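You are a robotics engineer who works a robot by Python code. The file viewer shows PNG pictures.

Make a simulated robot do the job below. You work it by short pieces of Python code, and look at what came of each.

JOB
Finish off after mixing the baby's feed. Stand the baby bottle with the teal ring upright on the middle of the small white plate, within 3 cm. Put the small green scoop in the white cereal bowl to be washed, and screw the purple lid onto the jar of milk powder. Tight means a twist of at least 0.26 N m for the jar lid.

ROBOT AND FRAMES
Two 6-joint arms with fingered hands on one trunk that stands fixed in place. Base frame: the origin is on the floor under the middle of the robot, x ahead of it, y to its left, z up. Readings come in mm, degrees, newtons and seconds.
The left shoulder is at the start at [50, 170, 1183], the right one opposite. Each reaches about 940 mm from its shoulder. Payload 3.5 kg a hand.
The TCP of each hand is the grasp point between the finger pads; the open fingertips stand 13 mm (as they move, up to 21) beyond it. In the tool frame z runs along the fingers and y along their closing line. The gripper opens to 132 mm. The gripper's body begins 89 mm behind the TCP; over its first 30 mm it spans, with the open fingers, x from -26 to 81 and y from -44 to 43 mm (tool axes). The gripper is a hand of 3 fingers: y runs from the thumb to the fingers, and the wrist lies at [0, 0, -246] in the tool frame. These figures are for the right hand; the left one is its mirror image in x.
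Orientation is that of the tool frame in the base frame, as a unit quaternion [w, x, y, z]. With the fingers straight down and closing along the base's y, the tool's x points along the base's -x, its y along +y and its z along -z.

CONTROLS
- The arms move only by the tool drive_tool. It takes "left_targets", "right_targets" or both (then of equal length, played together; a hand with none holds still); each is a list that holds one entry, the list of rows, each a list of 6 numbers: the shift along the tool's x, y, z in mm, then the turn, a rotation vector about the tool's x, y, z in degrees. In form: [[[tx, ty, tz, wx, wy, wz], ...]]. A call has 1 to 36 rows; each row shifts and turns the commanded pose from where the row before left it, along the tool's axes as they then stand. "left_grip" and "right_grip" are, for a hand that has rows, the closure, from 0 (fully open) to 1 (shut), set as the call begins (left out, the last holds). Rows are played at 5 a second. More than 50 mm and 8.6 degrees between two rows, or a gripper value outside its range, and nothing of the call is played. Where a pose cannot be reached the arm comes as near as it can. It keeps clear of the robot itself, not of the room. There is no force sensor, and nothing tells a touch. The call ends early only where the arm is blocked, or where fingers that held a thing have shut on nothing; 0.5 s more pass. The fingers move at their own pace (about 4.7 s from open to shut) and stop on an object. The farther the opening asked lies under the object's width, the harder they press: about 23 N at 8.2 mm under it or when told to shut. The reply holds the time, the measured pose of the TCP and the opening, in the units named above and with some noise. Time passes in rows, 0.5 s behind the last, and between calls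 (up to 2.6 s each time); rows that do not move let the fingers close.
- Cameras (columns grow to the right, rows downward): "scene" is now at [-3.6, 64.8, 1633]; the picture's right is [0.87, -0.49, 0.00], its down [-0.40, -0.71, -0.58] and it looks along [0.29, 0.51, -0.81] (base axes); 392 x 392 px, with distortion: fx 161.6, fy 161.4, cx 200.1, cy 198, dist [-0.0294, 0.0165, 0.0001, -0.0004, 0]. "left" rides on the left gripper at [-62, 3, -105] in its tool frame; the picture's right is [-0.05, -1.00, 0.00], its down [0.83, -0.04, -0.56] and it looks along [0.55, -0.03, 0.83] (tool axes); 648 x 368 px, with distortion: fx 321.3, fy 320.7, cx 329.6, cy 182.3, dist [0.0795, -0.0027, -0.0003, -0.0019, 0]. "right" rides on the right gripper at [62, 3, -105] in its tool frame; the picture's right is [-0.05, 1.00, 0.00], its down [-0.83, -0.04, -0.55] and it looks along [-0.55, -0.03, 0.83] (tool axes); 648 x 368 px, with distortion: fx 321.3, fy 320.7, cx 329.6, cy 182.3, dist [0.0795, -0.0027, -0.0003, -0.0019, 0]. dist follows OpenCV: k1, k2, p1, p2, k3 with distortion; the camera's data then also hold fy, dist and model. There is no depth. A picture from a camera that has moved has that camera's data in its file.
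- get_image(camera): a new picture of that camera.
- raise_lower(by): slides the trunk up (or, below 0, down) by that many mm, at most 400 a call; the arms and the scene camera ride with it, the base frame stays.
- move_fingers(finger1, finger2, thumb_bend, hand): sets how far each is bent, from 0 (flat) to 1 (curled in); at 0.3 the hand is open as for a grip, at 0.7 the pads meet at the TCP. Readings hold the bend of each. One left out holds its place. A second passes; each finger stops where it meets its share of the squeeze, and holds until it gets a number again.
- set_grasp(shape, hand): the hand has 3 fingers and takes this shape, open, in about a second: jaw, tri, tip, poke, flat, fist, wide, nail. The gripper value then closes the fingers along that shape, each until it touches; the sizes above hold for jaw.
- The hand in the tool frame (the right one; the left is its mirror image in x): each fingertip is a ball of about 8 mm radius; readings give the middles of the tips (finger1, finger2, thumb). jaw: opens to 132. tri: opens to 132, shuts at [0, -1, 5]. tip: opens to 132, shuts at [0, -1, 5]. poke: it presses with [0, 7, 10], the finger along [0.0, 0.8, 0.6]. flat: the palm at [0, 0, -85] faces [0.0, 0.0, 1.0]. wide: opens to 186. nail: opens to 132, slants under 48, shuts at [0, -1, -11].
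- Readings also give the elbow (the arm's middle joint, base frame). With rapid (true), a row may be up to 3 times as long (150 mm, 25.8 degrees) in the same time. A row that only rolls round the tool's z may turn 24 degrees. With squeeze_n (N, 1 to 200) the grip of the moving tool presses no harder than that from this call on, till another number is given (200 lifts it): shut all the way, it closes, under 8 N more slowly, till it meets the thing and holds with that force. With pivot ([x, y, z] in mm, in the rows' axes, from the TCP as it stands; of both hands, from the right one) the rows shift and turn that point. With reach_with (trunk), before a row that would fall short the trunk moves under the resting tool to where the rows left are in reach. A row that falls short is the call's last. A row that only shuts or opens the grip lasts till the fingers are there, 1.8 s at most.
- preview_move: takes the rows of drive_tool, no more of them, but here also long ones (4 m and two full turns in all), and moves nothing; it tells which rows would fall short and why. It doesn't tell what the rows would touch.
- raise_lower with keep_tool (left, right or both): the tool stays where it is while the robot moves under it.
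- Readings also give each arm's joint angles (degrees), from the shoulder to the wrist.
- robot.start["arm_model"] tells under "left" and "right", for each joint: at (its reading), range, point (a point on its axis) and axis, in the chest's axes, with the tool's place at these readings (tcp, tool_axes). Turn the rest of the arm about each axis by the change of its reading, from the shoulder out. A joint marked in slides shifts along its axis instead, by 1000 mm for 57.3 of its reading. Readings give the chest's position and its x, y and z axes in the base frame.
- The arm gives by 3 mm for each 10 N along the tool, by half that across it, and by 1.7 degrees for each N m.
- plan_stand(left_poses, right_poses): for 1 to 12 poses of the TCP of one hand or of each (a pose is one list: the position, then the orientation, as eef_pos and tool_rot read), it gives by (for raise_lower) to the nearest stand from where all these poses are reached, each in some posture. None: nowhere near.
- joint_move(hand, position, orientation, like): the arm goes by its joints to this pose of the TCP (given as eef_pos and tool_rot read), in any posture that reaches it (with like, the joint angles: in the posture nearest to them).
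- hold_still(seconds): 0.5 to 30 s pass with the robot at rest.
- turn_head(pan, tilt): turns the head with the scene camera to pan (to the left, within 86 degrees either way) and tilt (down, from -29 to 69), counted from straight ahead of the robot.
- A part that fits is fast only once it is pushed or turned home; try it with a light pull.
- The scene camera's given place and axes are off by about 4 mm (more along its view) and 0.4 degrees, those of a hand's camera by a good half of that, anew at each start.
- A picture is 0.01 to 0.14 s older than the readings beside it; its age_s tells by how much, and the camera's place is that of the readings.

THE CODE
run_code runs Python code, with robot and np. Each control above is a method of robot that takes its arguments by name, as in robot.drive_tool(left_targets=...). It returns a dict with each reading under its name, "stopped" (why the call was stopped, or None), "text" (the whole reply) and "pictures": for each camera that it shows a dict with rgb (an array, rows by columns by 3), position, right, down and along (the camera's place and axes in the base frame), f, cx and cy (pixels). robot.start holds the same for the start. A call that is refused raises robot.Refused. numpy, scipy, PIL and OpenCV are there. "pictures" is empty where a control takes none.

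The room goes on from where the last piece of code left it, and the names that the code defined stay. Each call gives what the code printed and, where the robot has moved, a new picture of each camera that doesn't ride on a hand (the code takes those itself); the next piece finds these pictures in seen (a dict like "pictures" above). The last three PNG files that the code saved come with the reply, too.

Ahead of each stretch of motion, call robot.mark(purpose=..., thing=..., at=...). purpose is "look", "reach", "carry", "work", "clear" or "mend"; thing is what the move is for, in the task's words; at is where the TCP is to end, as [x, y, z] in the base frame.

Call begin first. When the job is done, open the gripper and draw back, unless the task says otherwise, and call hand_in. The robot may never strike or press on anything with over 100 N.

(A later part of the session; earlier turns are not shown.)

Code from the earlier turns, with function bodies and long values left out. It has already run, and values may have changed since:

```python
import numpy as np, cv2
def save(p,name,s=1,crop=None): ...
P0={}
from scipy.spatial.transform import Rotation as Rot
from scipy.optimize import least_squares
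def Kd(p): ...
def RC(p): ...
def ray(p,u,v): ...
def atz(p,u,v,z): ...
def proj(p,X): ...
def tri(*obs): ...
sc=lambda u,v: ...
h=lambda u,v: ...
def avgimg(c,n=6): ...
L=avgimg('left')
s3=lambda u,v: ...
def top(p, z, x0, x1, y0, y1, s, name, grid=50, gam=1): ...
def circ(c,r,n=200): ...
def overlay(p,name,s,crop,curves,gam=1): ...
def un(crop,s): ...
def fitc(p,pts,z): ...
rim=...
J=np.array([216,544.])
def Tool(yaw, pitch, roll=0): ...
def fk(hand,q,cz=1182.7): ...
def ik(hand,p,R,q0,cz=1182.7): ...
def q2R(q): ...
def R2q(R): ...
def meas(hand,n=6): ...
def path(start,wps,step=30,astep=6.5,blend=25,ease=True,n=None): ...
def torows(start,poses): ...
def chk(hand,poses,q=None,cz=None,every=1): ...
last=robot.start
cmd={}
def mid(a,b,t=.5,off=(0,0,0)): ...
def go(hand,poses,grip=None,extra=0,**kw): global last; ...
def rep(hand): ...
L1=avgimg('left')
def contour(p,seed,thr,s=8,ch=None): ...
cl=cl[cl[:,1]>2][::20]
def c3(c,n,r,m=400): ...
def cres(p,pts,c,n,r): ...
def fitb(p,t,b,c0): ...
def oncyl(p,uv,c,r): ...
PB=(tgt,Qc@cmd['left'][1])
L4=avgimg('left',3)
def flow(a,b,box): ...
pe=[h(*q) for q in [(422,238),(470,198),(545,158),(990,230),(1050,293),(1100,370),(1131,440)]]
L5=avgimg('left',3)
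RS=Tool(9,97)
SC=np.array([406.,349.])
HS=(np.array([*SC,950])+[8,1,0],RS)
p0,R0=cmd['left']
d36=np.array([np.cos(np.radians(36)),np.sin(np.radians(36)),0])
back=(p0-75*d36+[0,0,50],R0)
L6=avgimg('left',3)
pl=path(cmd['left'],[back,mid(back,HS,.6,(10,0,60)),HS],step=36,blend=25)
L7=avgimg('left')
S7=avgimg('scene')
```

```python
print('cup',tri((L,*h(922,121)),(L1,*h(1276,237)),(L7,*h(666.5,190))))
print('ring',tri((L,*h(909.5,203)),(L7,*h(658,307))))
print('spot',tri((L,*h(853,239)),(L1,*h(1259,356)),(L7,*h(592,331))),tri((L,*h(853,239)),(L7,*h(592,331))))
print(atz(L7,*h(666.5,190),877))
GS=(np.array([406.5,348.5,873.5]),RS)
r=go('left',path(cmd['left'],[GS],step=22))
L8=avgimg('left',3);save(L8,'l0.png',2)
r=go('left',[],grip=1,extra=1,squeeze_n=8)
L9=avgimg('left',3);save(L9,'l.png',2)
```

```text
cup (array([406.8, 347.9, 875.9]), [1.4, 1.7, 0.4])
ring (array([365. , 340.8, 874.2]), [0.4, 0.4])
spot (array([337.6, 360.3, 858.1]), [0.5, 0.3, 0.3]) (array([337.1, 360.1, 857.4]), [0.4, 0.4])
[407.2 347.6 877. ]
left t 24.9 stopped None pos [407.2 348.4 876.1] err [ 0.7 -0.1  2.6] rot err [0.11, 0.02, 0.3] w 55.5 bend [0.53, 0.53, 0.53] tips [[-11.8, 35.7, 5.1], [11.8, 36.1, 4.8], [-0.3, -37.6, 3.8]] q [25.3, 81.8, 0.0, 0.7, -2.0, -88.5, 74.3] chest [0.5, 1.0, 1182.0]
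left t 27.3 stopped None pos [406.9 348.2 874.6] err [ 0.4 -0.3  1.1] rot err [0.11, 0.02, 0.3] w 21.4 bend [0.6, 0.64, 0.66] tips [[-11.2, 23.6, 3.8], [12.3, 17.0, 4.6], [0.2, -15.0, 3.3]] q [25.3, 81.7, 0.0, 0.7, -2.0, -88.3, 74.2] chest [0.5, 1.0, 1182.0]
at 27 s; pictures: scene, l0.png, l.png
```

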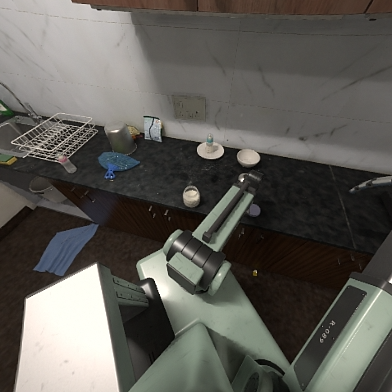

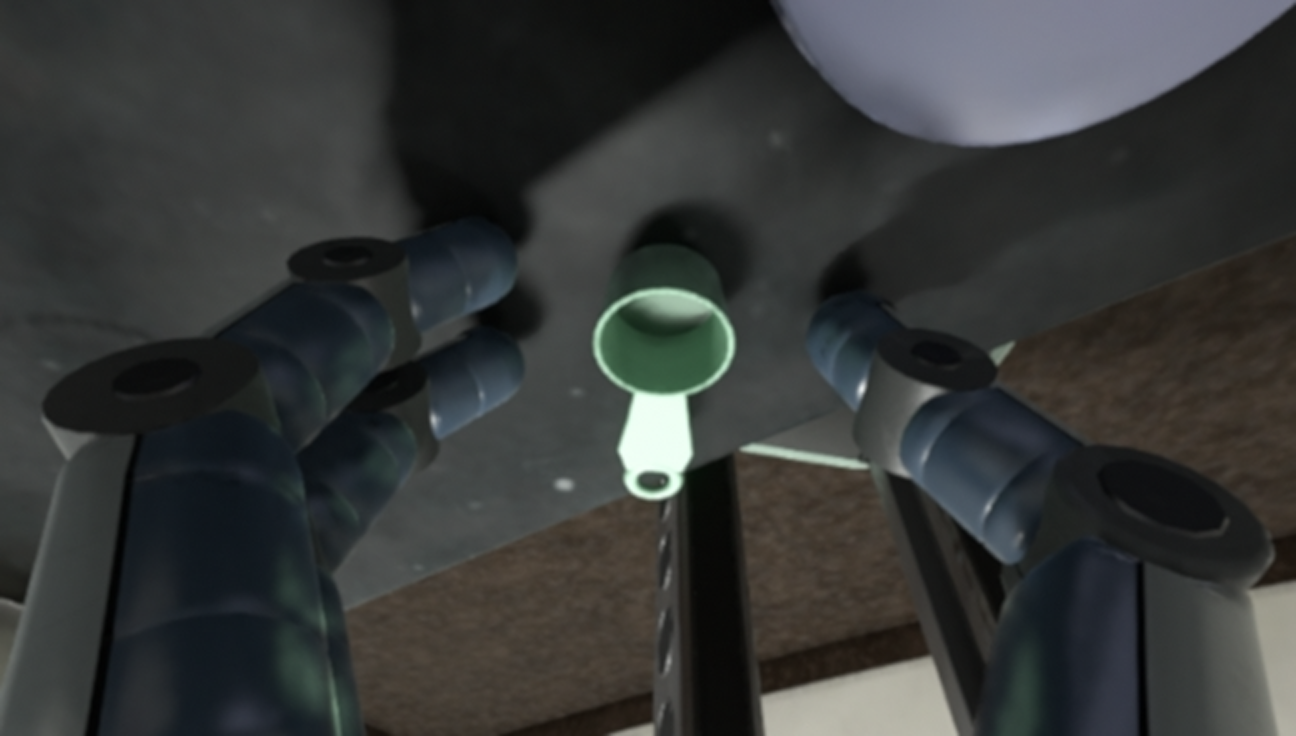

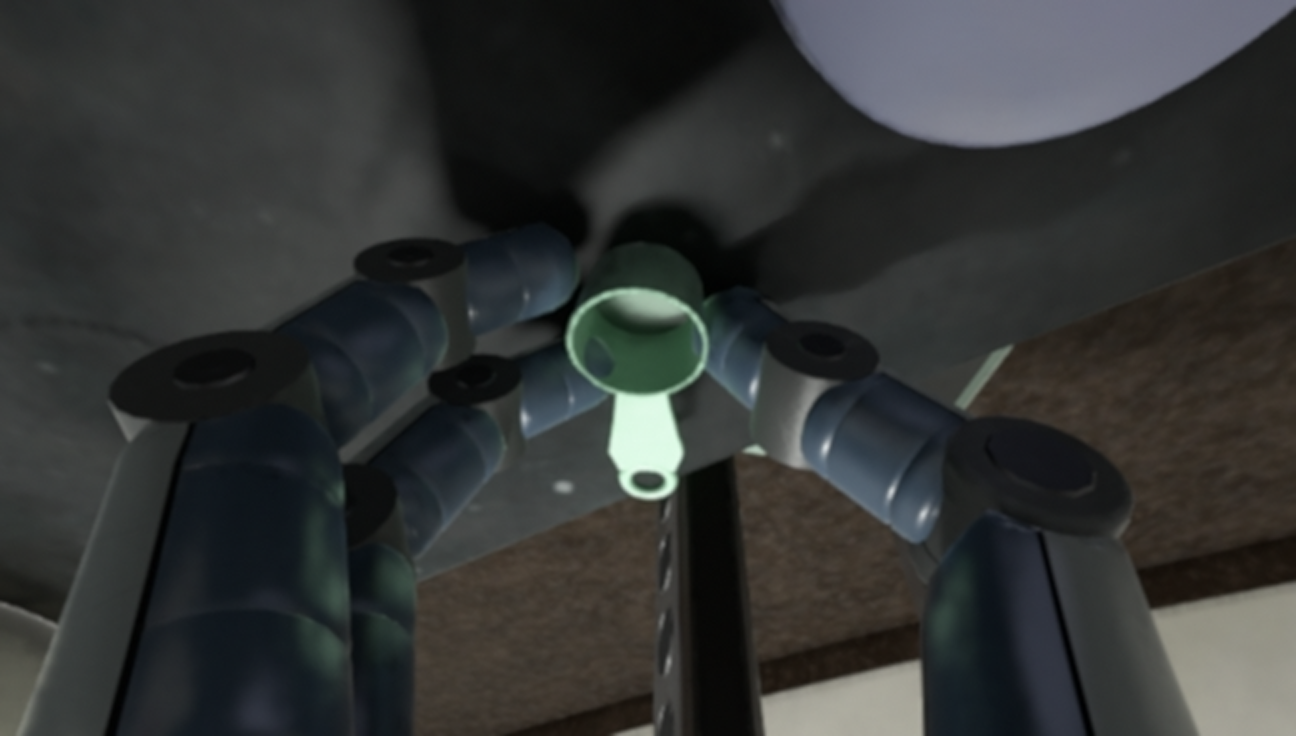

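```python
robot.mark(purpose='carry',thing='small green scoop',at=[712,652,895])
r=go('left',[(GS[0]+[0,0,z],RS) for z in (3,8,16,25)],grip=1)
L10=avgimg('left',3);save(L10,'l.png',2)
```

```text
left t 28.7 stopped None pos [406.6 347.7 900. ] err [ 0.1 -0.8  1.5] rot err [0.11, 0.02, 0.3] w 21.1 bend [0.61, 0.64, 0.66] tips [[-11.2, 23.6, 3.8], [12.3, 17.0, 4.6], [0.2, -15.0, 3.3]] q [25.2, 85.0, 0.0, 0.5, -2.0, -91.7, 74.2] chest [0.5, 1.0, 1182.0]
at 29 s; pictures: scene, l.png
```

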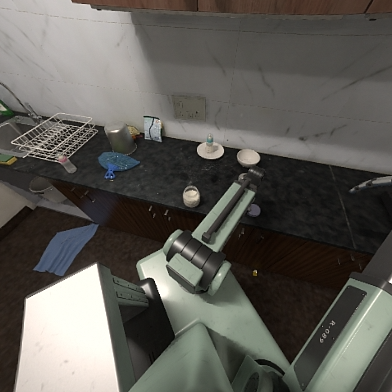

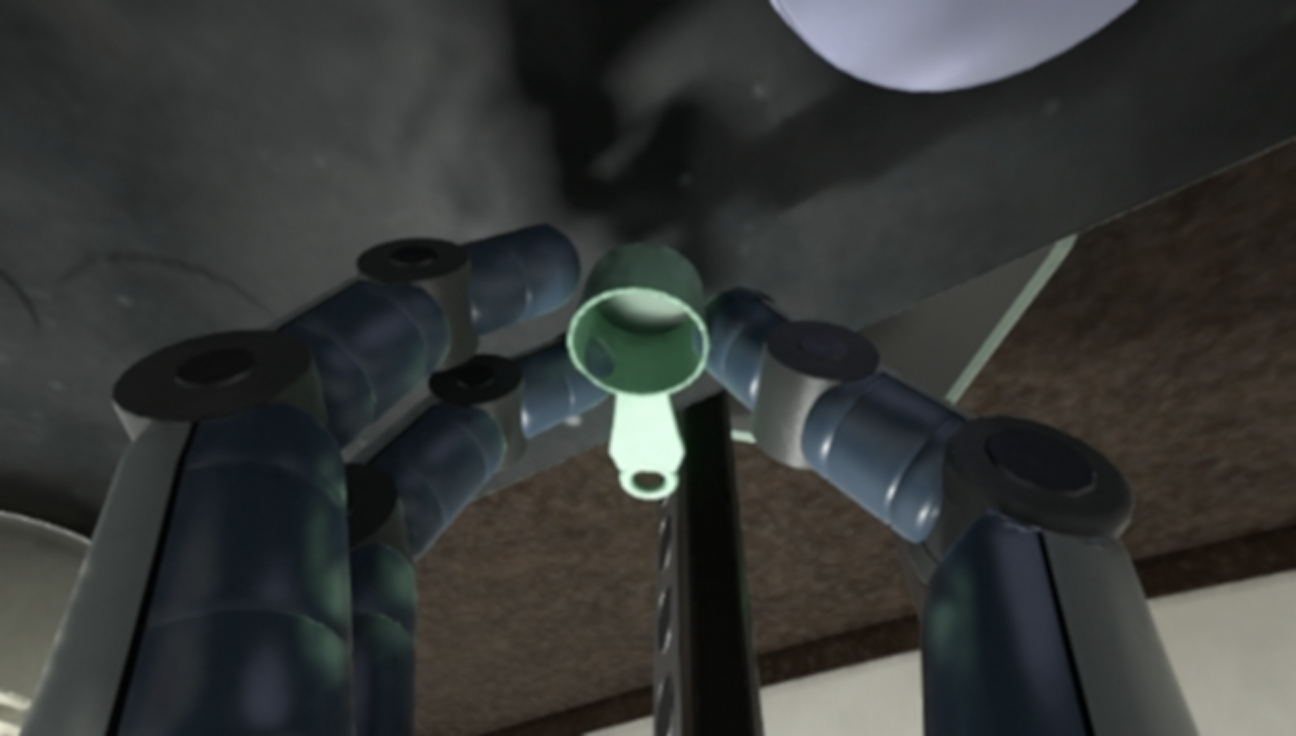

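```python
RW=Tool(36,60)
HW=(np.array([698,642,975.]),RW)
w1=(np.array([435,385,1030.]),Tool(14,92));w2=(np.array([625,575,1040.]),Tool(31,68))
pl=path(cmd['left'],[w1,w2,HW],step=34,blend=30)
chk('left',pl+[(np.array([722,660,890.]),RW)],every=2)
pv=robot.preview_move(left_targets=[torows(cmd['left'],pl)])['text'];print(pv)
if 'every row' in pv:
    r=go('left',pl)
    L11=avgimg('left');overlay(L11,'l.png',2,None,[circ([703,645,920],78)])
```

```text
0 [408.7 351.4 908.9] [ 25.8  86.1   0.    0.6  -1.8 -92.5  73.7] 
2 [420.  365.8 960.5] [ 27.2  93.    0.    1.1  -1.3 -97.5  74.1] 
4 [ 437.7  386.8 1015. ] [  29.    99.8    0.     2.2   -0.6 -101.6   74.9] 
6 [ 476.2  426.2 1031.9] [ 31.2 101.1   0.    4.2   0.2 -97.9  76.5] 
8 [ 522.6  472.6 1034.6] [ 33.1 100.3   0.    6.4   0.9 -91.2  78.8] 
10 [ 569.1  519.1 1037. ] [ 34.6  99.3   0.    8.6   1.5 -84.4  81.4] 
12 [ 615.1  564.8 1035.7] [ 35.6  97.9   0.   10.8   1.8 -77.3  84.3] 
14 [ 657.4  604.7 1010.8] [ 36.   94.5   0.   12.8   1.2 -69.   87. ] 
16 [691.2 635.8 981. ] [ 36.1  91.1   0.   14.5   0.3 -61.9  89.3] 
18 [722. 660. 890.] [ 36.2  83.6   0.   16.8   0.1 -53.6  89.8] LIMIT
every row is in reach
left fingertips at the last pose, as now bent (base frame): [[693.0, 668.0, 980.0], [681.0, 651.0, 967.0], [706.0, 631.0, 975.0]]
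left t 33.4 stopped None pos [696.1 640.  975.9] err [-1.9 -2.   0.9] rot err [-0.08, 0.15, -0.33] w 17.1 bend [0.62, 0.65, 0.67] tips [[-12.6, 22.0, 4.0], [12.0, 16.3, 5.2], [-0.2, -14.5, 4.5]] q [36.0, 90.6, 0.0, 14.7, 0.0, -60.8, 89.8] chest [0.7, 1.3, 1182.0]
at 33 s; pictures: scene, l.png
```

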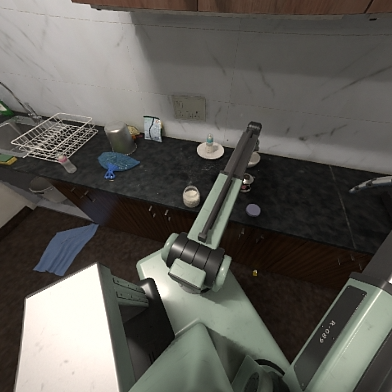

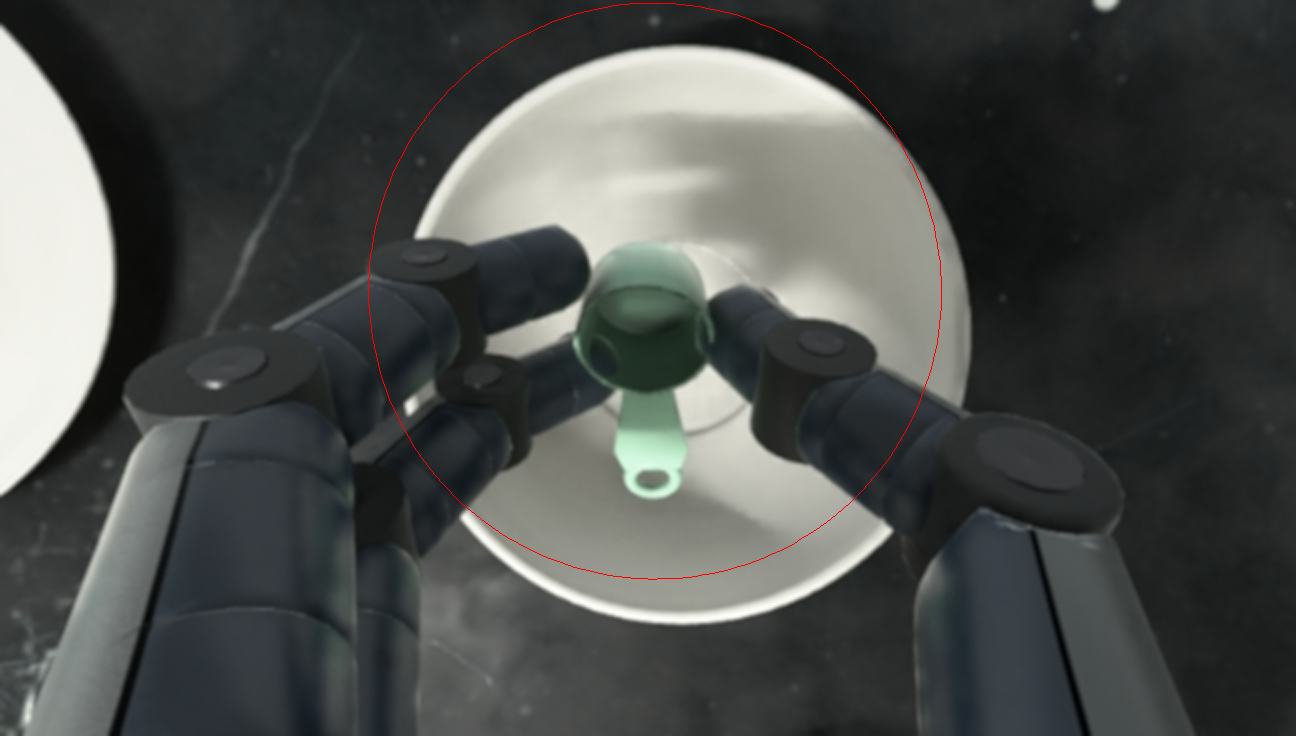

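```python
be=[h(*q) for q in [(415,235),(480,132),(580,63),(685,44),(800,68),(900,143),(960,260),(968,380),(890,535),(790,605),(680,625),(560,598),(463,518)]]
for z in [915,920,925,930]:print(z,fitc(L11,be,z))
WC=fitc(L11,be,925)[0][:2]
RW2=Tool(36,60);PW=(np.array([*WC,892.5])+11*d36,RW2)
pl=path(cmd['left'],[PW],step=18);chk('left',pl,every=10)
pv=robot.preview_move(left_targets=[torows(cmd['left'],pl)])['text'];print(pv)
if 'every row' in pv:
    r=go('left',pl);L12=avgimg('left',2);save(L12,'l0.png',2)
    r=go('left',[],grip=.68,extra=1);L13=avgimg('left',2);save(L13,'l.png',2)
```

```text
915 (array([698.7, 631.3,  81.5]), 0.48)
920 (array([698.6, 631.6,  79.2]), 0.47)
925 (array([698.6, 632. ,  77. ]), 0.45)
930 (array([698.5, 632.4,  74.8]), 0.44)
0 [698.6 641.8 969.5] [ 36.1  90.    0.   14.9   0.1 -60.   89.9] 
6 [707.5 638.5 892.5] [ 35.4  83.6   0.   15.4  -0.3 -53.6  90.7] 
every row is in reach
left fingertips at the last pose, as now bent (base frame): [[703.0, 663.0, 898.0], [691.0, 646.0, 885.0], [717.0, 628.0, 891.0]]
left t 35.3 stopped None pos [705.4 638.5 894.9] err [-2.1  0.   2.4] rot err [-0.12, 0.25, -0.32] w 17.1 bend [0.62, 0.65, 0.67] tips [[-12.6, 22.0, 4.0], [12.0, 16.3, 5.2], [-0.2, -14.5, 4.5]] q [35.4, 83.9, 0.0, 15.2, -0.3, -54.0, 90.5] chest [0.7, 1.3, 1182.0]
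left t 36.5 stopped None pos [705.4 638.8 894.9] err [-2.1  0.3  2.4] rot err [-0.12, 0.25, -0.32] w 41.1 bend [0.57, 0.57, 0.57] tips [[-11.9, 28.8, 5.6], [12.5, 30.0, 6.1], [0.0, -29.3, 4.2]] q [35.4, 83.9, 0.0, 15.2, -0.3, -54.0, 90.5] chest [0.7, 1.3, 1182.0]
at 37 s; pictures: scene, l0.png, l.png
```

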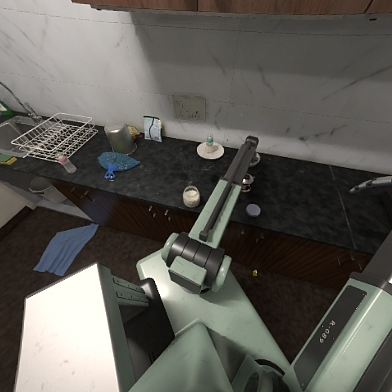

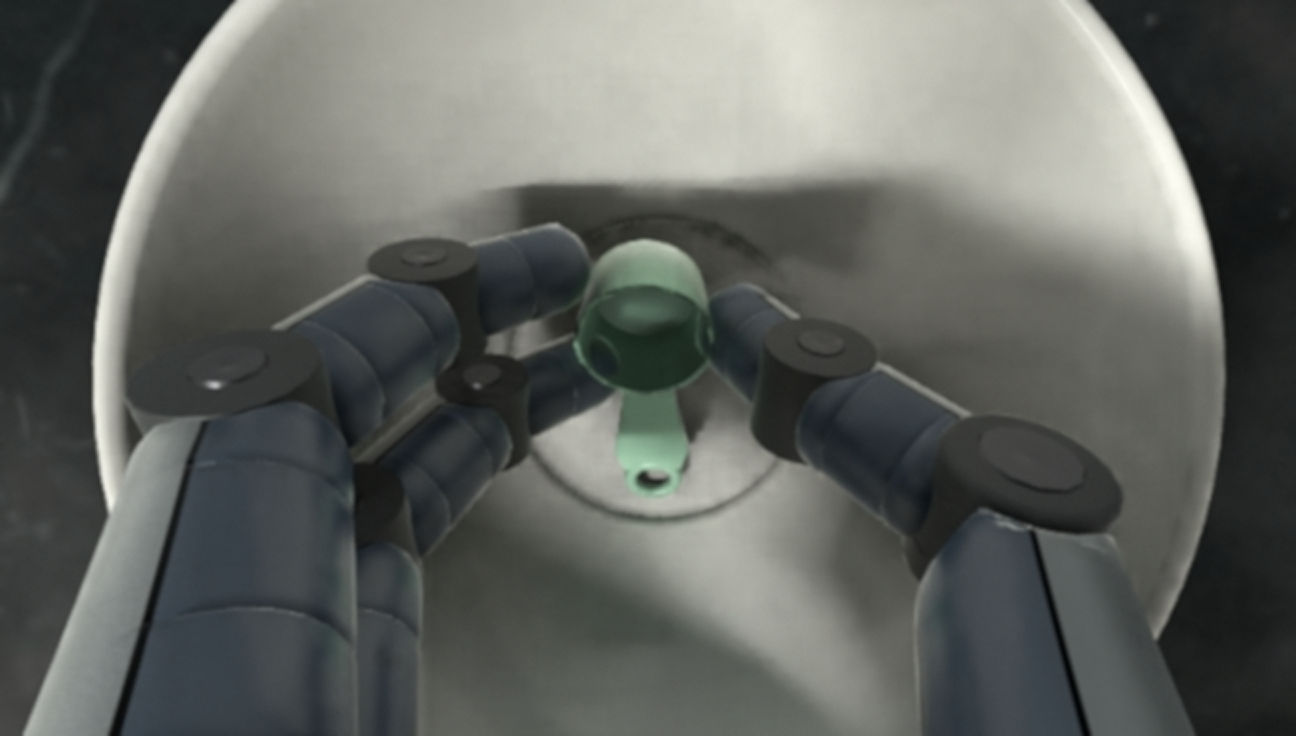

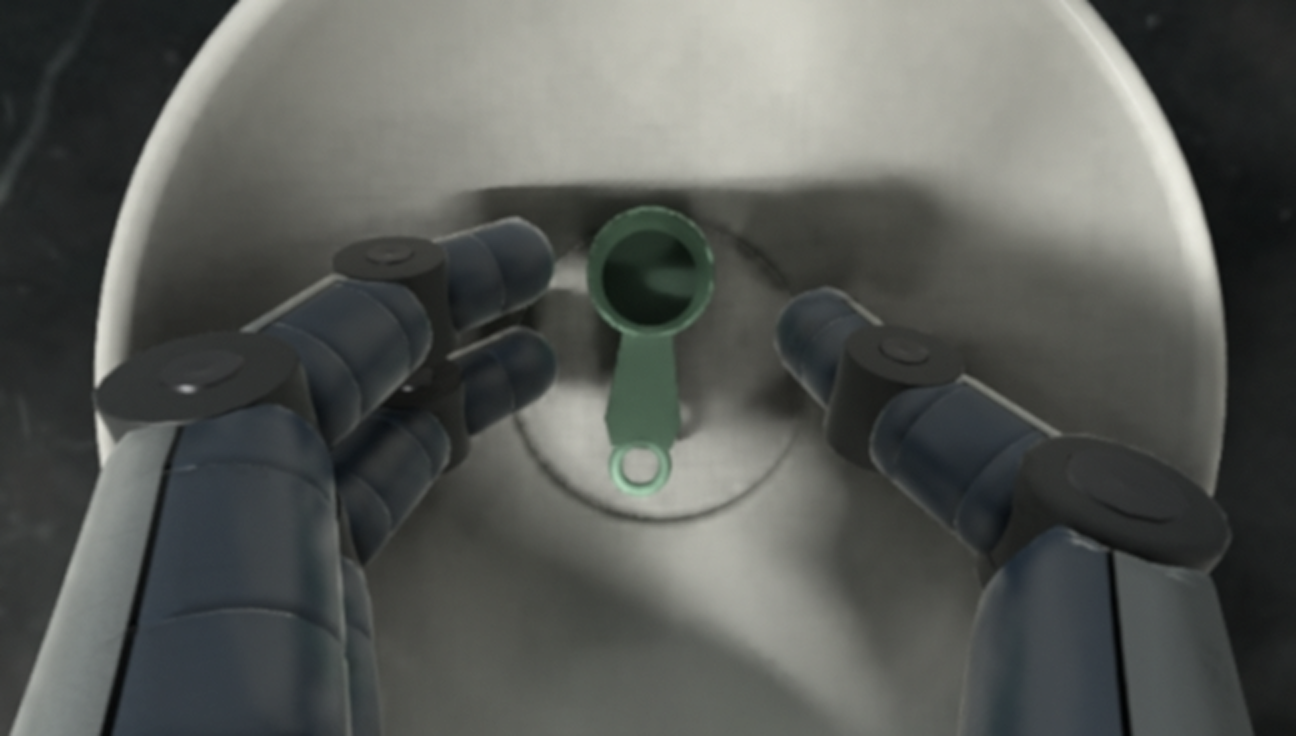

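```python
CT=dict(L);CT['position']=np.array([-62,3,-105.]);R_=q2R(robot.start['left_tool_rot'])
for k in ['right','down','along']:CT[k]=R_.T@P0['left'][k]
def atx(uv,x):
    o,d=ray(CT,*h(*uv));return o+d*(x-o[0])/d[0]
for x in (-10,-13):
  print('thumb knuckle',[atx(uv,x) for uv in [(1175,503),(1283,560),(1212,527),(1167,500),(1277,555)]],'2nd',[atx(uv,x+2) for uv in [(1125,363),(1190,385),(1010,360),(1075,378)]])
  print('finger knuckle',[atx(uv,x-12) for uv in [(92,390),(92,392),(0,410),(267,362),(168,385)]])
# lid
lb=[h(*q) for q in [(1206,152),(1215,178),(1245,200),(1290,214)]];lt=[h(*q) for q in [(1223,138),(1235,118),(1270,110),(1294,113),(1235,160),(1265,174),(1294,179)]]
for z in [874,878,882]: print('lid top',z,fitc(L1,lt,z),fitc(L7,[h(*q) for q in [(765,2),(800,31),(860,47),(920,34),(975,4)]],z),fitc(L8,[h(*q) for q in [(850,105),(910,137),(985,147),(1080,130),(1190,80),(1290,10)]],z))
print('lid bottom',fitc(L1,lb,859))
# jar rim
r1=[h(*q) for q in [(975,300),(1020,307),(1065,330),(1100,367),(1118,415)]]
r2=[h(*q) for q in [(1200,2),(1215,35),(1250,75),(1292,105)]]
for z in [950,953,956,959]:
    Q=np.array([atz(L,*q,z)[:2] for q in rim]+[atz(L1,*q,z)[:2] for q in r1]*2);r=least_squares(lambda x:np.linalg.norm(Q-x[:2],axis=1)-x[2],[*Q.mean(0),30]);print('rim',z,r.x,np.std(r.fun))
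J=np.array([218,542.])
for yaw in [105,115,125]:
    RH=Tool(yaw,8,180);pH=np.array([*J,893])-5*RH[:,2]
    print(yaw,ik('right',pH,RH,[-60,75,0,9,90,-50,0],1062),ik('right',pH,RH,[-60,75,0,9,-90,-50,-150],1062))
    print(robot.plan_stand(left_poses=[[*J,z,*R2q(Tool(y,90))] for z in (948,990) for y in (140,0)]+[[484,317,876,*R2q(Tool(95,90))]],right_poses=[[*pH,*R2q(RH)],[*(pH-90*RH[:,2]),*R2q(RH)]])['text'])
```

```text
thumb knuckle [array([-10. , -58.4, -50.5]), array([-10. , -63.8, -57.8]), array([-10. , -59.9, -53.8]), array([-10. , -57.8, -50.1]), array([-10. , -63.8, -57.2])] 2nd [array([ -8. , -73.7, -17.5]), array([ -8. , -79.7, -23. ]), array([ -8. , -55.7, -18.1]), array([ -8. , -63.4, -22.4])]
finger knuckle [array([-22. ,  53.8, -53.5]), array([-22. ,  53.6, -53.8]), array([-22. ,  58.6, -56.8]), array([-22. ,  41.5, -47.7]), array([-22. ,  48.1, -52.3])]
thumb knuckle [array([-13. , -54.8, -53.6]), array([-13. , -60. , -60.6]), array([-13. , -56.3, -56.8]), array([-13. , -54.3, -53.2]), array([-13. , -59.9, -60. ])] 2nd [array([-11. , -69.4, -22.3]), array([-11. , -75.1, -27.5]), array([-11. , -52.5, -22.9]), array([-11. , -59.7, -27. ])]
finger knuckle [array([-25. ,  50. , -57.4]), array([-25. ,  49.8, -57.6]), array([-25. ,  54.5, -60.4]), array([-25. ,  38.6, -52. ]), array([-25. ,  44.7, -56.3])]
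lid top 874 (array([489.5, 324.4,  32.9]), 2.01) (array([488.7, 316.3,  37.5]), 0.09) (array([489.6, 316.5,  38.4]), 0.01)
lid top 878 (array([483.5, 329.1,  32.4]), 1.98) (array([488.7, 317.4,  36.6]), 0.09) (array([489.2, 318.4,  36.8]), 0.01)
lid top 882 (array([477.6, 333.8,  31.9]), 1.95) (array([488.6, 318.5,  35.8]), 0.09) (array([488.9, 320.4,  35.3]), 0.01)
lid bottom (array([484.4, 319.5,  36.3]), 0.08)
rim 950 [216.8 541.4  40.7] 5.4559313180170985
rim 953 [217.6 541.9  39. ] 3.610125444150303
rim 956 [218.5 542.3  37.3] 1.829881551307901
rim 959 [219.5 542.6  35.6] 0.9591656170987607
105 [-63.8  75.6   0.    7.1  94.3 -40.9 -12.7] [ -63.8   75.6    0.     7.1  -85.6   40.9 -192.7]
by: -100.0
115 [-60.7  76.4   0.    8.9  90.  -53.5 -11. ] [ -60.7   76.4    0.     8.9  -90.    53.5 -191. ]
by: -100.0
125 [-58.6  77.3   0.   11.   86.9 -65.4 -10.4] [ -58.6   77.2    0.    11.   -93.1   65.3 -190.4]
by: -100.0
at 37 s; pictures: scene
```

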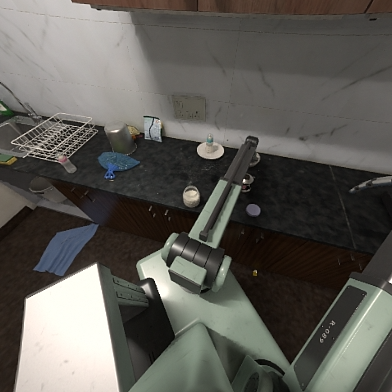

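```python
J=np.array([219.3,542.5]);LD=np.array([488.5,317.5])
RL=Tool(90,90)
out=(np.array([672,613,1005.]),Tool(37,63))
HL=(np.array([*LD,1050.]),RL)
pl1=path(cmd['left'],[(np.array([697,631,945.]),RW),out],step=32,blend=15);pl2=path(out,[mid(out,HL,.3,(0,0,25)),HL],step=36,astep=7,blend=30)
chk('left',pl1+pl2,every=3)
pv=robot.preview_move(left_targets=[torows(cmd['left'],pl1+pl2)])['text'];print(pv)
if 'every row' in pv:
    robot.mark(purpose='clear',thing='small green scoop',at=out[0].tolist())
    r=go('left',pl1)
    L14=avgimg('left',2);save(L14,'l0.png',1)
    robot.mark(purpose='reach',thing='purple lid',at=[488,317,875])
    r=go('left',pl2,grip=.24)
    L15=avgimg('left')
    cz=last['chest position'][2]
    last=robot.raise_lower(by=-112);print(last['text'])
    for k in cmd: cmd[k]=(cmd[k][0]-[0,0,112],cmd[k][1])
    rep('left');rep('right')
    L16=avgimg('left');overlay(L16,'l.png',2,None,[circ([*LD,877],37),circ([*LD,859],37)])
```

```text
0 [705.5 637.1 902.3] [ 35.4  84.4   0.   15.2  -0.3 -54.4  90.7] 
3 [683.3 621.1 978. ] [ 35.3  91.    0.   13.8  -0.6 -62.7  91.4] 
6 [ 666.1  603.6 1009.1] [ 34.7  94.2   0.   13.   -1.5 -68.   94.3] 
9 [ 619.   527.7 1038.7] [ 30.5  98.4   0.   10.2  -4.8 -79.5 112.3] 
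12 [ 563.3  438.  1046.2] [ 25.4 101.1   0.    7.2  -5.2 -91.  132.8] 
15 [ 507.2  347.6 1049.1] [  20.4  103.1    0.     4.3   -1.9 -101.   153.9] 
17 [ 488.5  317.5 1050. ] [  18.7  103.8    0.     3.2    0.  -103.8  161.3] 
every row is in reach
left fingertips at the last pose, as now bent (base frame): [[459.0, 329.0, 1046.0], [459.0, 305.0, 1046.0], [518.0, 317.0, 1048.0]]
left t 38.2 stopped None pos [ 669.4  612.6 1007.7] err [-2.6 -0.4  2.7] rot err [-0.12, -0.14, 0.16] w 41.3 bend [0.57, 0.57, 0.57] tips [[-11.4, 29.4, 4.5], [12.5, 30.0, 6.1], [0.0, -29.3, 4.2]] q [35.2, 93.9, 0.0, 13.2, -0.9, -66.8, 92.3] chest [0.7, 1.3, 1182.0]
left t 41.8 stopped None pos [ 488.2  316.2 1053.5] err [-0.3 -1.3  3.5] rot err [-0.0, -0.0, 0.16] w 97.6 bend [0.4, 0.4, 0.41] tips [[-12.4, 58.4, 4.6], [12.1, 57.5, 4.3], [-0.3, -58.7, 3.6]] q [18.4, 104.2, 0.0, 3.2, 0.0, -104.2, 161.8] chest [0.6, 1.0, 1182.0]
t: 43.7
left_eef_pos: [488.1, 315.7, 942.4]
left_tool_rot: [0.0, 0.708, -0.706, 0.0]
left_gripper_width: 97.6
left_shape: jaw
left_bend: [0.4, 0.4, 0.41]
left_fingertips: [[-12.4, 58.4, 4.6], [12.1, 57.5, 4.3], [-0.3, -58.7, 3.6]]
left_joint angles: [18.4, 104.4, 0.0, 3.2, 0.0, -104.3, 161.8]
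left_elbow: [394.8, 285.3, 1162.0]
right_eef_pos: [617.8, 19.5, 1107.5]
right_tool_rot: [0.001, -0.001, 1.0, -0.002]
right_gripper_width: 132.1
right_shape: jaw
right_bend: [0.3, 0.3, 0.3]
right_fingertips: [[12.5, 74.8, 5.0], [-13.2, 74.1, 4.6], [0.3, -74.9, 4.0]]
right_joint angles: [-18.3, 115.4, 0.0, 13.9, -0.1, -115.3, -71.8]
right_elbow: [530.3, -10.4, 1310.2]
trunk travel left (down, up): [-556.0, 154.0]
chest position: [0.0, 1.4, 1070.6]
chest axes: [[1.0, 0.0, -0.0001], [0.0, 1.0, -0.0004], [0.0001, 0.0004, 1.0]]
head pan, tilt: [60.3, 54.4]
left t 43.7 stopped None pos [488.1 315.7 942.4] err [-0.4 -1.8  4.4] rot err [-0.0, -0.0, 0.16] w 97.6 bend [0.4, 0.4, 0.41] tips [[-12.4, 58.4, 4.6], [12.1, 57.5, 4.3], [-0.3, -58.7, 3.6]] q [18.4, 104.4, 0.0, 3.2, 0.0, -104.3, 161.8] chest [0.0, 1.4, 1070.6]
right t 43.7 stopped None pos [ 617.8   19.5 1107.5] err [-1.   1.   1.7] rot err [0.0, 0.0, 0.0] w 132.1 bend [0.3, 0.3, 0.3] tips [[12.5, 74.8, 5.0], [-13.2, 74.1, 4.6], [0.3, -74.9, 4.0]] q [-18.3, 115.4, 0.0, 13.9, -0.1, -115.3, -71.8] chest [0.0, 1.4, 1070.6]
at 44 s; pictures: scene, l0.png, l.png
```

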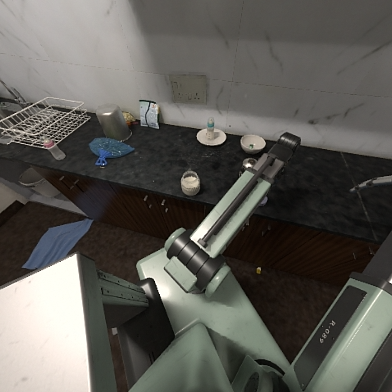

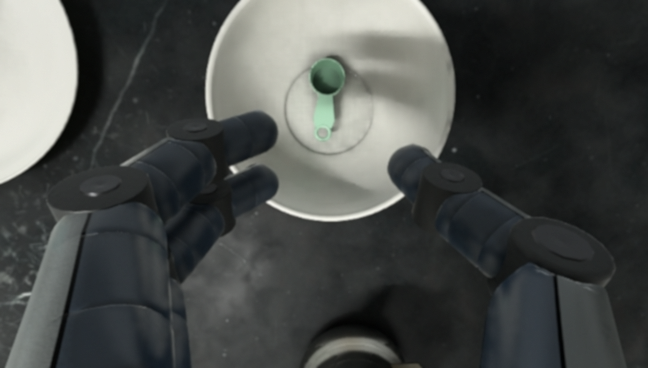

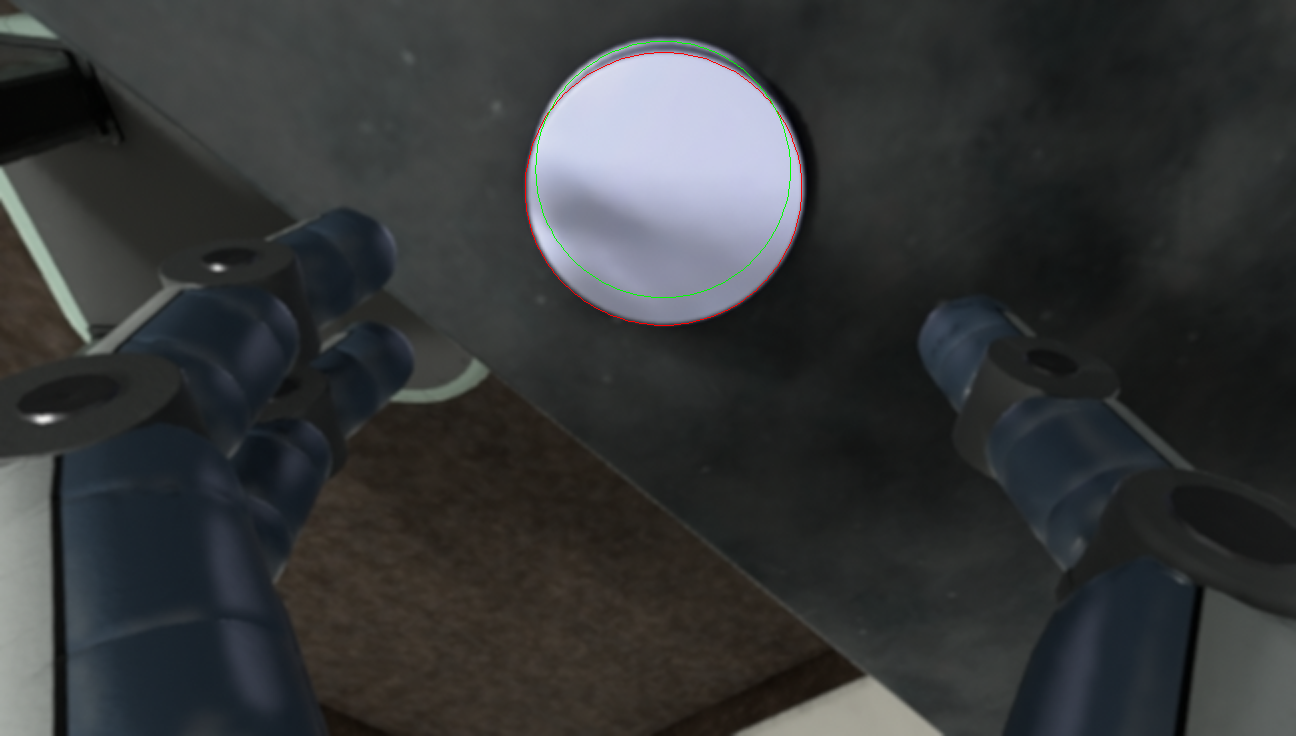

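```python
cmd['left']=(cmd['left'][0]+[-.4,-1.4,3.5],cmd['left'][1]);cmd['right']=(cmd['right'][0]+[-.5,.5,1],cmd['right'][1])
GL=(np.array([488.0,317.5,875.3]),RL)
r=go('left',path(cmd['left'],[GL],step=20))
L17=avgimg('left',3)
r=go('left',[],grip=1,extra=1,squeeze_n=15)
L18=avgimg('left',3);overlay(L18,'l.png',2,None,[circ([*LD,877],37),circ([*LD,859],37.5)])
```

```text
left t 45.3 stopped None pos [488.6 316.5 873.4] err [ 0.6 -1.  -1.9] rot err [-0.0, -0.0, 0.16] w 97.6 bend [0.4, 0.4, 0.41] tips [[-12.4, 58.4, 4.6], [12.1, 57.5, 4.3], [-0.3, -58.7, 3.6]] q [18.6, 96.2, 0.0, 2.6, 0.0, -96.2, 161.6] chest [0.1, 1.4, 1070.6]
left t 47.7 stopped None pos [488.4 316.4 873.8] err [ 0.4 -1.1 -1.5] rot err [0.08, 0.08, 0.16] w 67.2 bend [0.51, 0.51, 0.48] tips [[-12.1, 38.9, 5.7], [11.3, 38.9, 5.1], [-0.2, -46.2, 3.4]] q [18.6, 96.3, 0.0, 2.6, -0.1, -96.3, 161.6] chest [-0.1, 1.4, 1070.6]
at 48 s; pictures: scene, l.png
```

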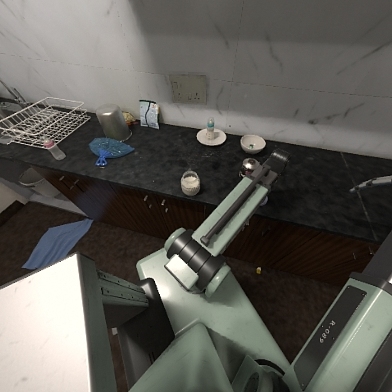

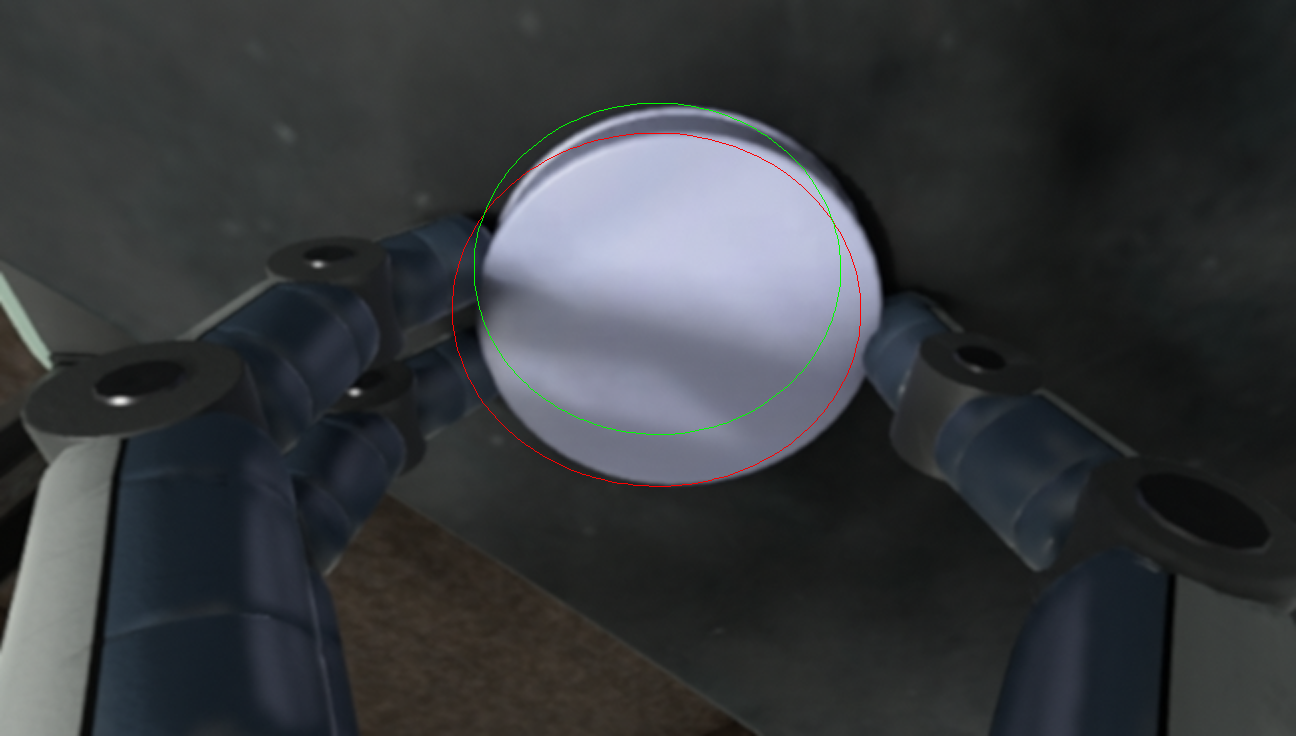

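```python
RJ=Tool(141,90);LO=np.array([0.,-4.2,0])
HJ=(np.array([*J,998.])-RJ@LO,RJ)
pl=path(cmd['left'],[(GL[0]+[-8,8,55],RL),(np.array([345,470,998.]),Tool(119,90)),HJ],step=32,blend=25)
chk('left',pl+[(HJ[0]-[0,0,42],RJ)],every=3)
pv=robot.preview_move(left_targets=[torows(cmd['left'],pl+[(HJ[0]-[0,0,42],RJ)])])['text'];print(pv)
if 'every row' in pv:
    robot.mark(purpose='carry',thing='purple lid',at=[217,539,962])
    r=go('left',pl)
    L19=avgimg('left');pt=np.array(last['left_eef_pos'])+RJ@LO
    overlay(L19,'l.png',2,None,[circ(pt+[0,0,3],36.5),circ(pt-[0,0,14.7],37),circ([*J,958.5],36),circ([*J,866],46.5)])
```

```text
0 [486.3 319.2 885.4] [ 19.   97.4   0.    2.6   0.  -97.5 161.1] 
3 [454.7 352.6 942.4] [  24.4  104.8    0.     2.3    0.  -104.8  161.1] 
6 [393.7 417.8 973.6] [  35.9  109.3    0.     1.7    0.  -109.3  162.7] 
9 [327.2 478.5 997. ] [  48.1  112.5    0.     1.7    0.  -112.5  163.8] 
12 [244.5 524.2 998. ] [  61.3  113.1    0.     1.2    0.  -113.1  165. ] 
15 [216.7 539.2 956. ] [  65.7  107.9    0.     0.4    0.  -107.9  165.3] 
every row is in reach
left fingertips at the last pose, as now bent (base frame): [[182.0, 516.0, 951.0], [201.0, 501.0, 951.0], [245.0, 574.0, 952.0]]
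left t 51.3 stopped None pos [216.3 537.7 998.1] err [-0.4 -1.5  0.1] rot err [0.04, 0.11, -0.01] w 67.1 bend [0.51, 0.52, 0.48] tips [[-12.1, 38.9, 5.7], [11.3, 38.9, 5.1], [-0.2, -46.2, 3.4]] q [65.6, 113.3, 0.0, 1.1, -0.1, -113.4, 165.3] chest [-0.2, 1.7, 1070.6]
at 51 s; pictures: scene, l.png
```

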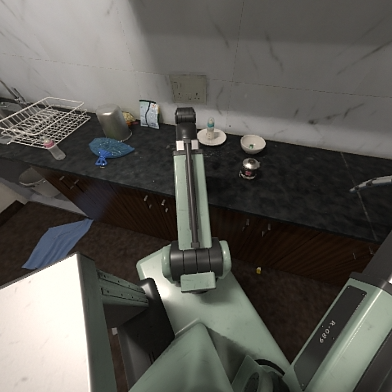

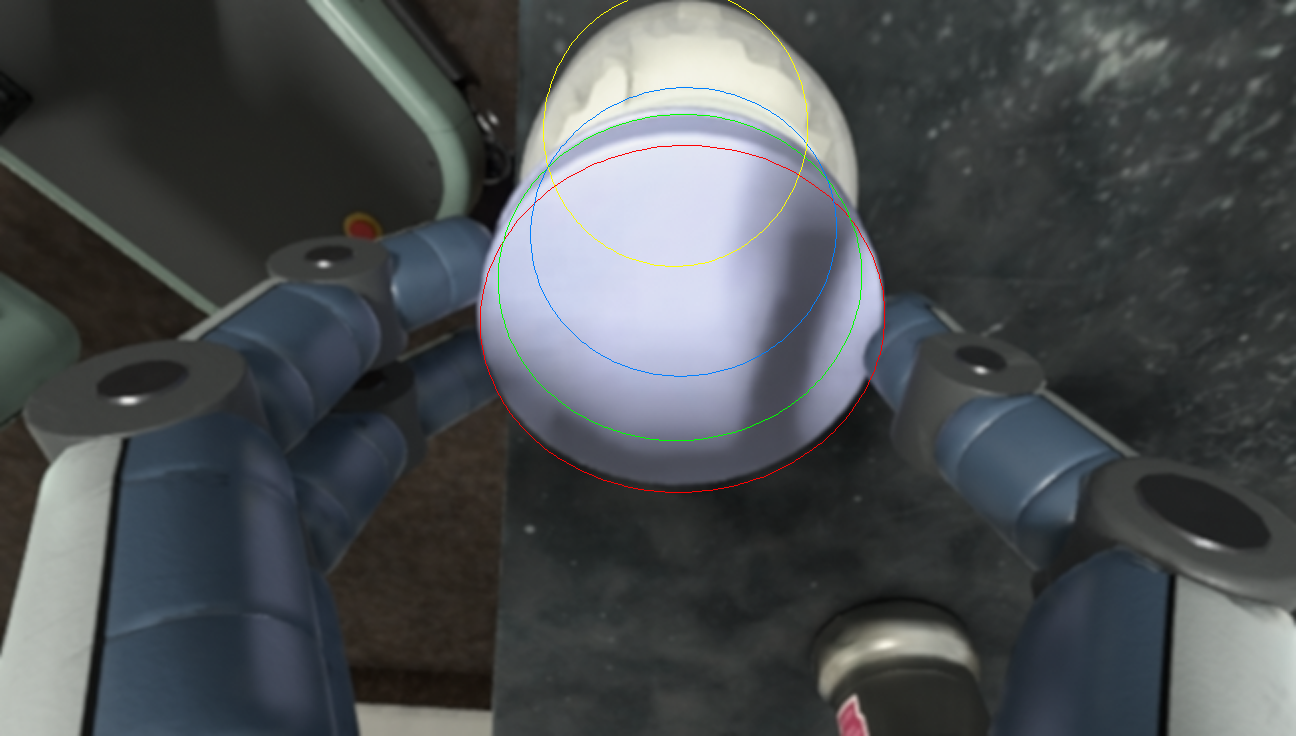

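```python
RH=Tool(117,8,180);dH=np.array([np.cos(np.radians(117)),np.sin(np.radians(117)),0])
GH=(np.array([*J,894.])-3*dH+4*RH[:,1],RH)
PH=(GH[0]-105*dH+[0,0,55],RH)
pl=path(cmd['right'],[PH],step=36,astep=7)
pl2=path(PH,[(GH[0]-45*dH+[0,0,8],RH),GH],step=22,blend=15)
chk('right',pl+pl2,every=2)
print(robot.preview_move(right_targets=[torows(cmd['right'],pl+pl2)])['text'])
```

```text
0 [ 611.1   27.9 1103.5] [ -19.   114.9    0.    13.8    1.2 -116.   -69.5] LIMIT
1 [ 596.6   45.8 1096.9] [ -19.9  114.2    0.    13.7    4.5 -117.4  -65. ] LIMIT
2 [ 575.    72.6 1087.1] [ -21.2  113.2    0.    13.5    9.8 -118.8  -58.1] LIMIT
3 [ 553.3   99.5 1077.2] [ -22.5  111.9    0.    13.2   15.5 -119.5  -51.1] LIMIT
4 [ 531.7  126.3 1067.3] [ -23.7  110.5    0.    12.8   21.3 -119.3  -44.3] LIMIT
5 [ 510.   153.1 1057.5] [ -25.   109.     0.    12.4   27.2 -118.3  -37.6] LIMIT
6 [ 488.4  179.9 1047.6] [ -26.3  107.2    0.    11.8   32.9 -116.4  -31.4] LIMIT
8 [ 445.1  233.5 1027.9] [ -29.3  103.3    0.    10.5   43.7 -110.5  -20.5] 
10 [ 401.8  287.2 1008.2] [ -32.9   98.6    0.     9.1   53.5 -101.9  -12.3] 
12 [358.5 340.8 988.4] [-37.4  93.1   0.    7.7  62.8 -91.1  -7. ] 
14 [315.2 394.5 968.7] [-43.2  86.9   0.    6.7  72.8 -78.7  -5. ] 
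16 [279.1 439.1 952.3] [-49.   81.5   0.    6.3  83.1 -67.9  -6.3] 
18 [269.5 452.8 944.8] [-50.9  80.    0.    6.4  85.7 -65.2  -7.3] 
20 [257.4 476.6 924. ] [-53.5  78.1   0.    7.3  87.1 -62.6  -9.3] 
22 [242.1 506.7 902.8] [-56.6  76.3   0.    8.4  88.7 -59.4 -11.2] 
24 [227.3 535.7 895.2] [-59.5  76.    0.    9.5  89.6 -56.6 -11.5] 
25 [224.2 541.6 894. ] [-60.1  75.9   0.    9.7  89.7 -56.1 -11.6] 
right hand would fall short: row 2, 3, 4, 5 (row 2: joint 5 at its end (1 is at the shoulder); short by 24.0 mm and 5.0 degrees; another posture of the arm reaches the last pose; with reach_with the robot looks for a place from which the rows are in reach)
right fingertips at the last pose, as now bent (base frame): [[288.0, 581.0, 907.0], [290.0, 578.0, 884.0], [156.0, 511.0, 895.0]]
at 51 s; pictures: scene
```

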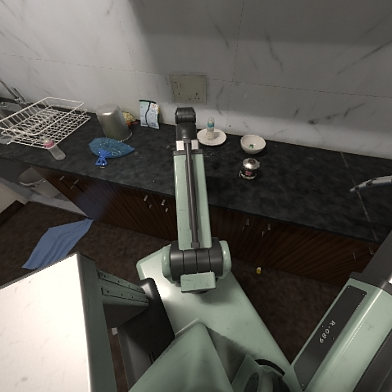

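```python
def jpath(hand,goal,qg,n):
    qa=ik(hand,*cmd[hand],last[hand+'_joint angles'],1070.6);qb=ik(hand,*goal,qg,1070.6)
    w=np.minimum(1,np.minimum(np.arange(1,n+1),np.arange(n,0,-1))/3.);t=np.cumsum(w)/w.sum()
    ps=[fk(hand,qa+(qb-qa)*s,1070.6) for s in t[:-1]]
    return [(p,Rot.from_matrix(R).as_matrix()) for p,R in ps]+[goal]
pl=jpath('right',PH,[-50,80,0,6,85,-66,-7],18)
chk('right',pl,every=2)
rows=np.array(torows(cmd['right'],pl));print(np.linalg.norm(rows[:,:3],axis=1).max(),np.linalg.norm(rows[:,3:],axis=1).max())
pv=robot.preview_move(right_targets=[torows(cmd['right'],pl+pl2)])['text'];print(pv)
```

```text
0 [ 615.9   32.9 1098.1] [ -19.2  114.5    0.    13.7    1.5 -114.1  -70.3] 
2 [ 596.9  102.  1058.4] [ -22.5  110.8    0.    12.9   10.4 -109.   -63.6] 
4 [ 560.7  181.  1019.6] [ -26.5  106.5    0.    12.    21.1 -102.8  -55.5] 
6 [513.7 252.2 991.1] [-30.5 102.1   0.   11.   31.8 -96.7 -47.4] 
8 [460.7 313.3 972.3] [-34.5  97.8   0.   10.1  42.6 -90.5 -39.3] 
10 [406.4 363.  961.6] [-38.4  93.5   0.    9.1  53.3 -84.3 -31.2] 
12 [355.  401.4 956.3] [-42.4  89.1   0.    8.1  64.  -78.1 -23.1] 
14 [309.6 429.3 953.3] [-46.4  84.8   0.    7.2  74.7 -72.  -15. ] 
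16 [277.6 445.5 949.9] [-49.7  81.1   0.    6.4  83.7 -66.8  -8.3] 
17 [271.9 448.1 949. ] [-50.3  80.4   0.    6.2  85.5 -65.8  -6.9] 
48.96810981878036 8.540991391432046
every row is in reach
right fingertips at the last pose, as now bent (base frame): [[288.0, 581.0, 908.0], [289.0, 578.0, 884.0], [156.0, 511.0, 896.0]]
at 51 s; pictures: scene
```

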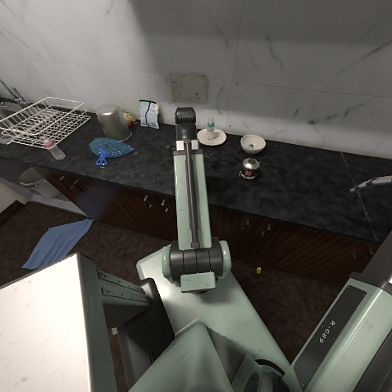

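```python
pl=jpath('right',PH,[-50,80,0,6,85,-66,-7],20)
robot.mark(purpose='reach',thing='jar of milk powder',at=GH[0].round().tolist())
r=go('right',pl,grip=0.03);rep('left')
R1=avgimg('right');pt=np.array(last['left_eef_pos'])+RJ@[-1.5,-4,0]
overlay(R1,'r.png',2,None,[circ(pt+[0,0,3],36.5),circ(pt-[0,0,14.7],37),circ([*J,958.5],36),circ([*J,866],46.5)])
```

```text
right t 56.7 stopped None pos [272.2 448.8 952.2] err [0.3 0.7 3.2] rot err [0.19, -0.11, -0.15] w 128.7 bend [0.31, 0.31, 0.31] tips [[12.4, 72.2, 5.3], [-11.8, 72.0, 4.6], [-0.2, -72.5, 3.8]] q [-50.1, 80.8, 0.0, 6.1, 85.6, -65.9, -6.8] chest [0.3, 1.1, 1070.3]
left t 56.7 stopped None pos [214.7 539.1 997.1] err [-2.  -0.1 -0.9] rot err [0.04, 0.11, -0.01] w 67.1 bend [0.51, 0.52, 0.48] tips [[-12.1, 38.9, 5.7], [11.3, 38.9, 5.1], [-0.2, -46.2, 3.4]] q [65.6, 113.3, 0.0, 1.1, -0.2, -113.3, 165.3] chest [0.3, 1.1, 1070.3]
at 57 s; pictures: scene, r.png
```

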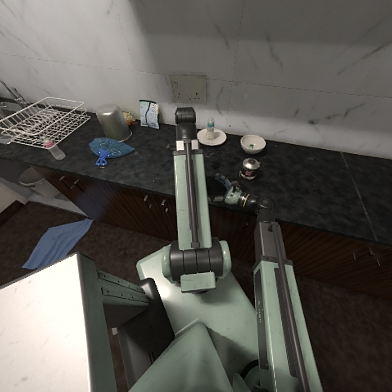

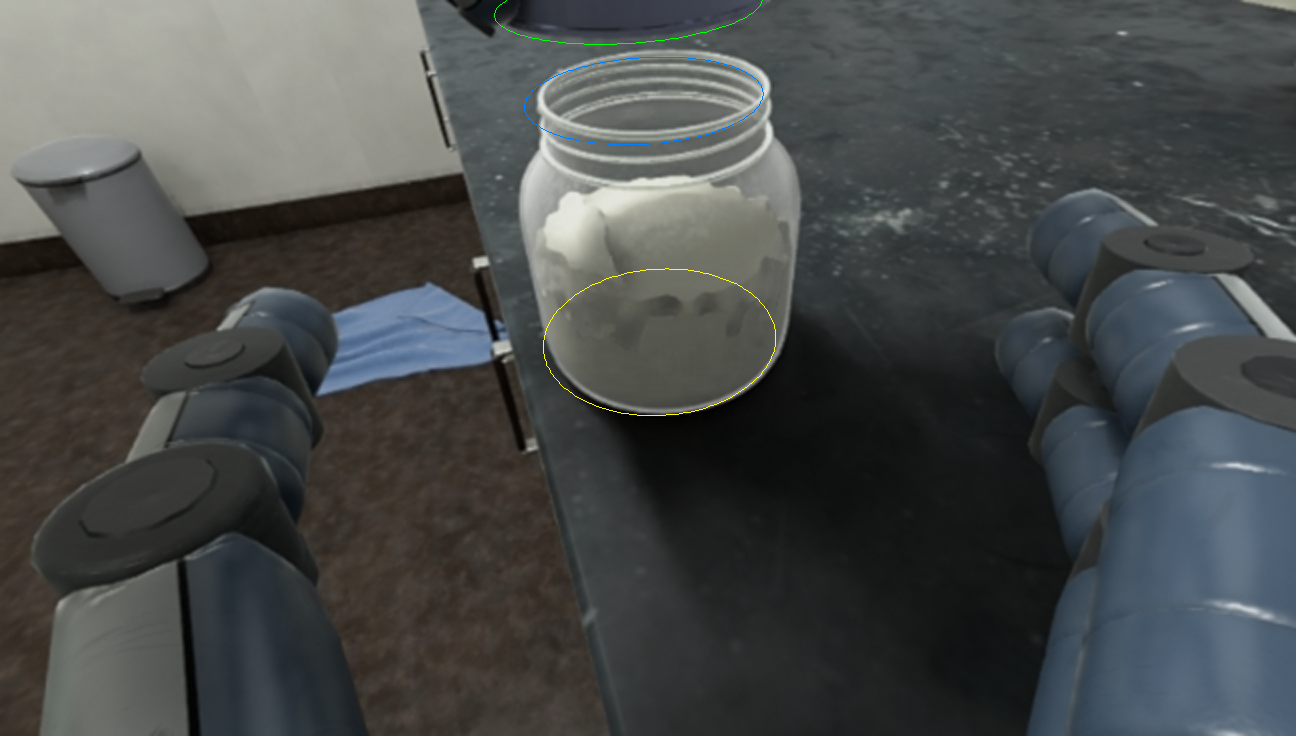

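```python
crop=(235,0,415,110);overlay(R1,'r.png',7,crop,[],gam=.8)
```

```text
at 57 s; pictures: r.png
```

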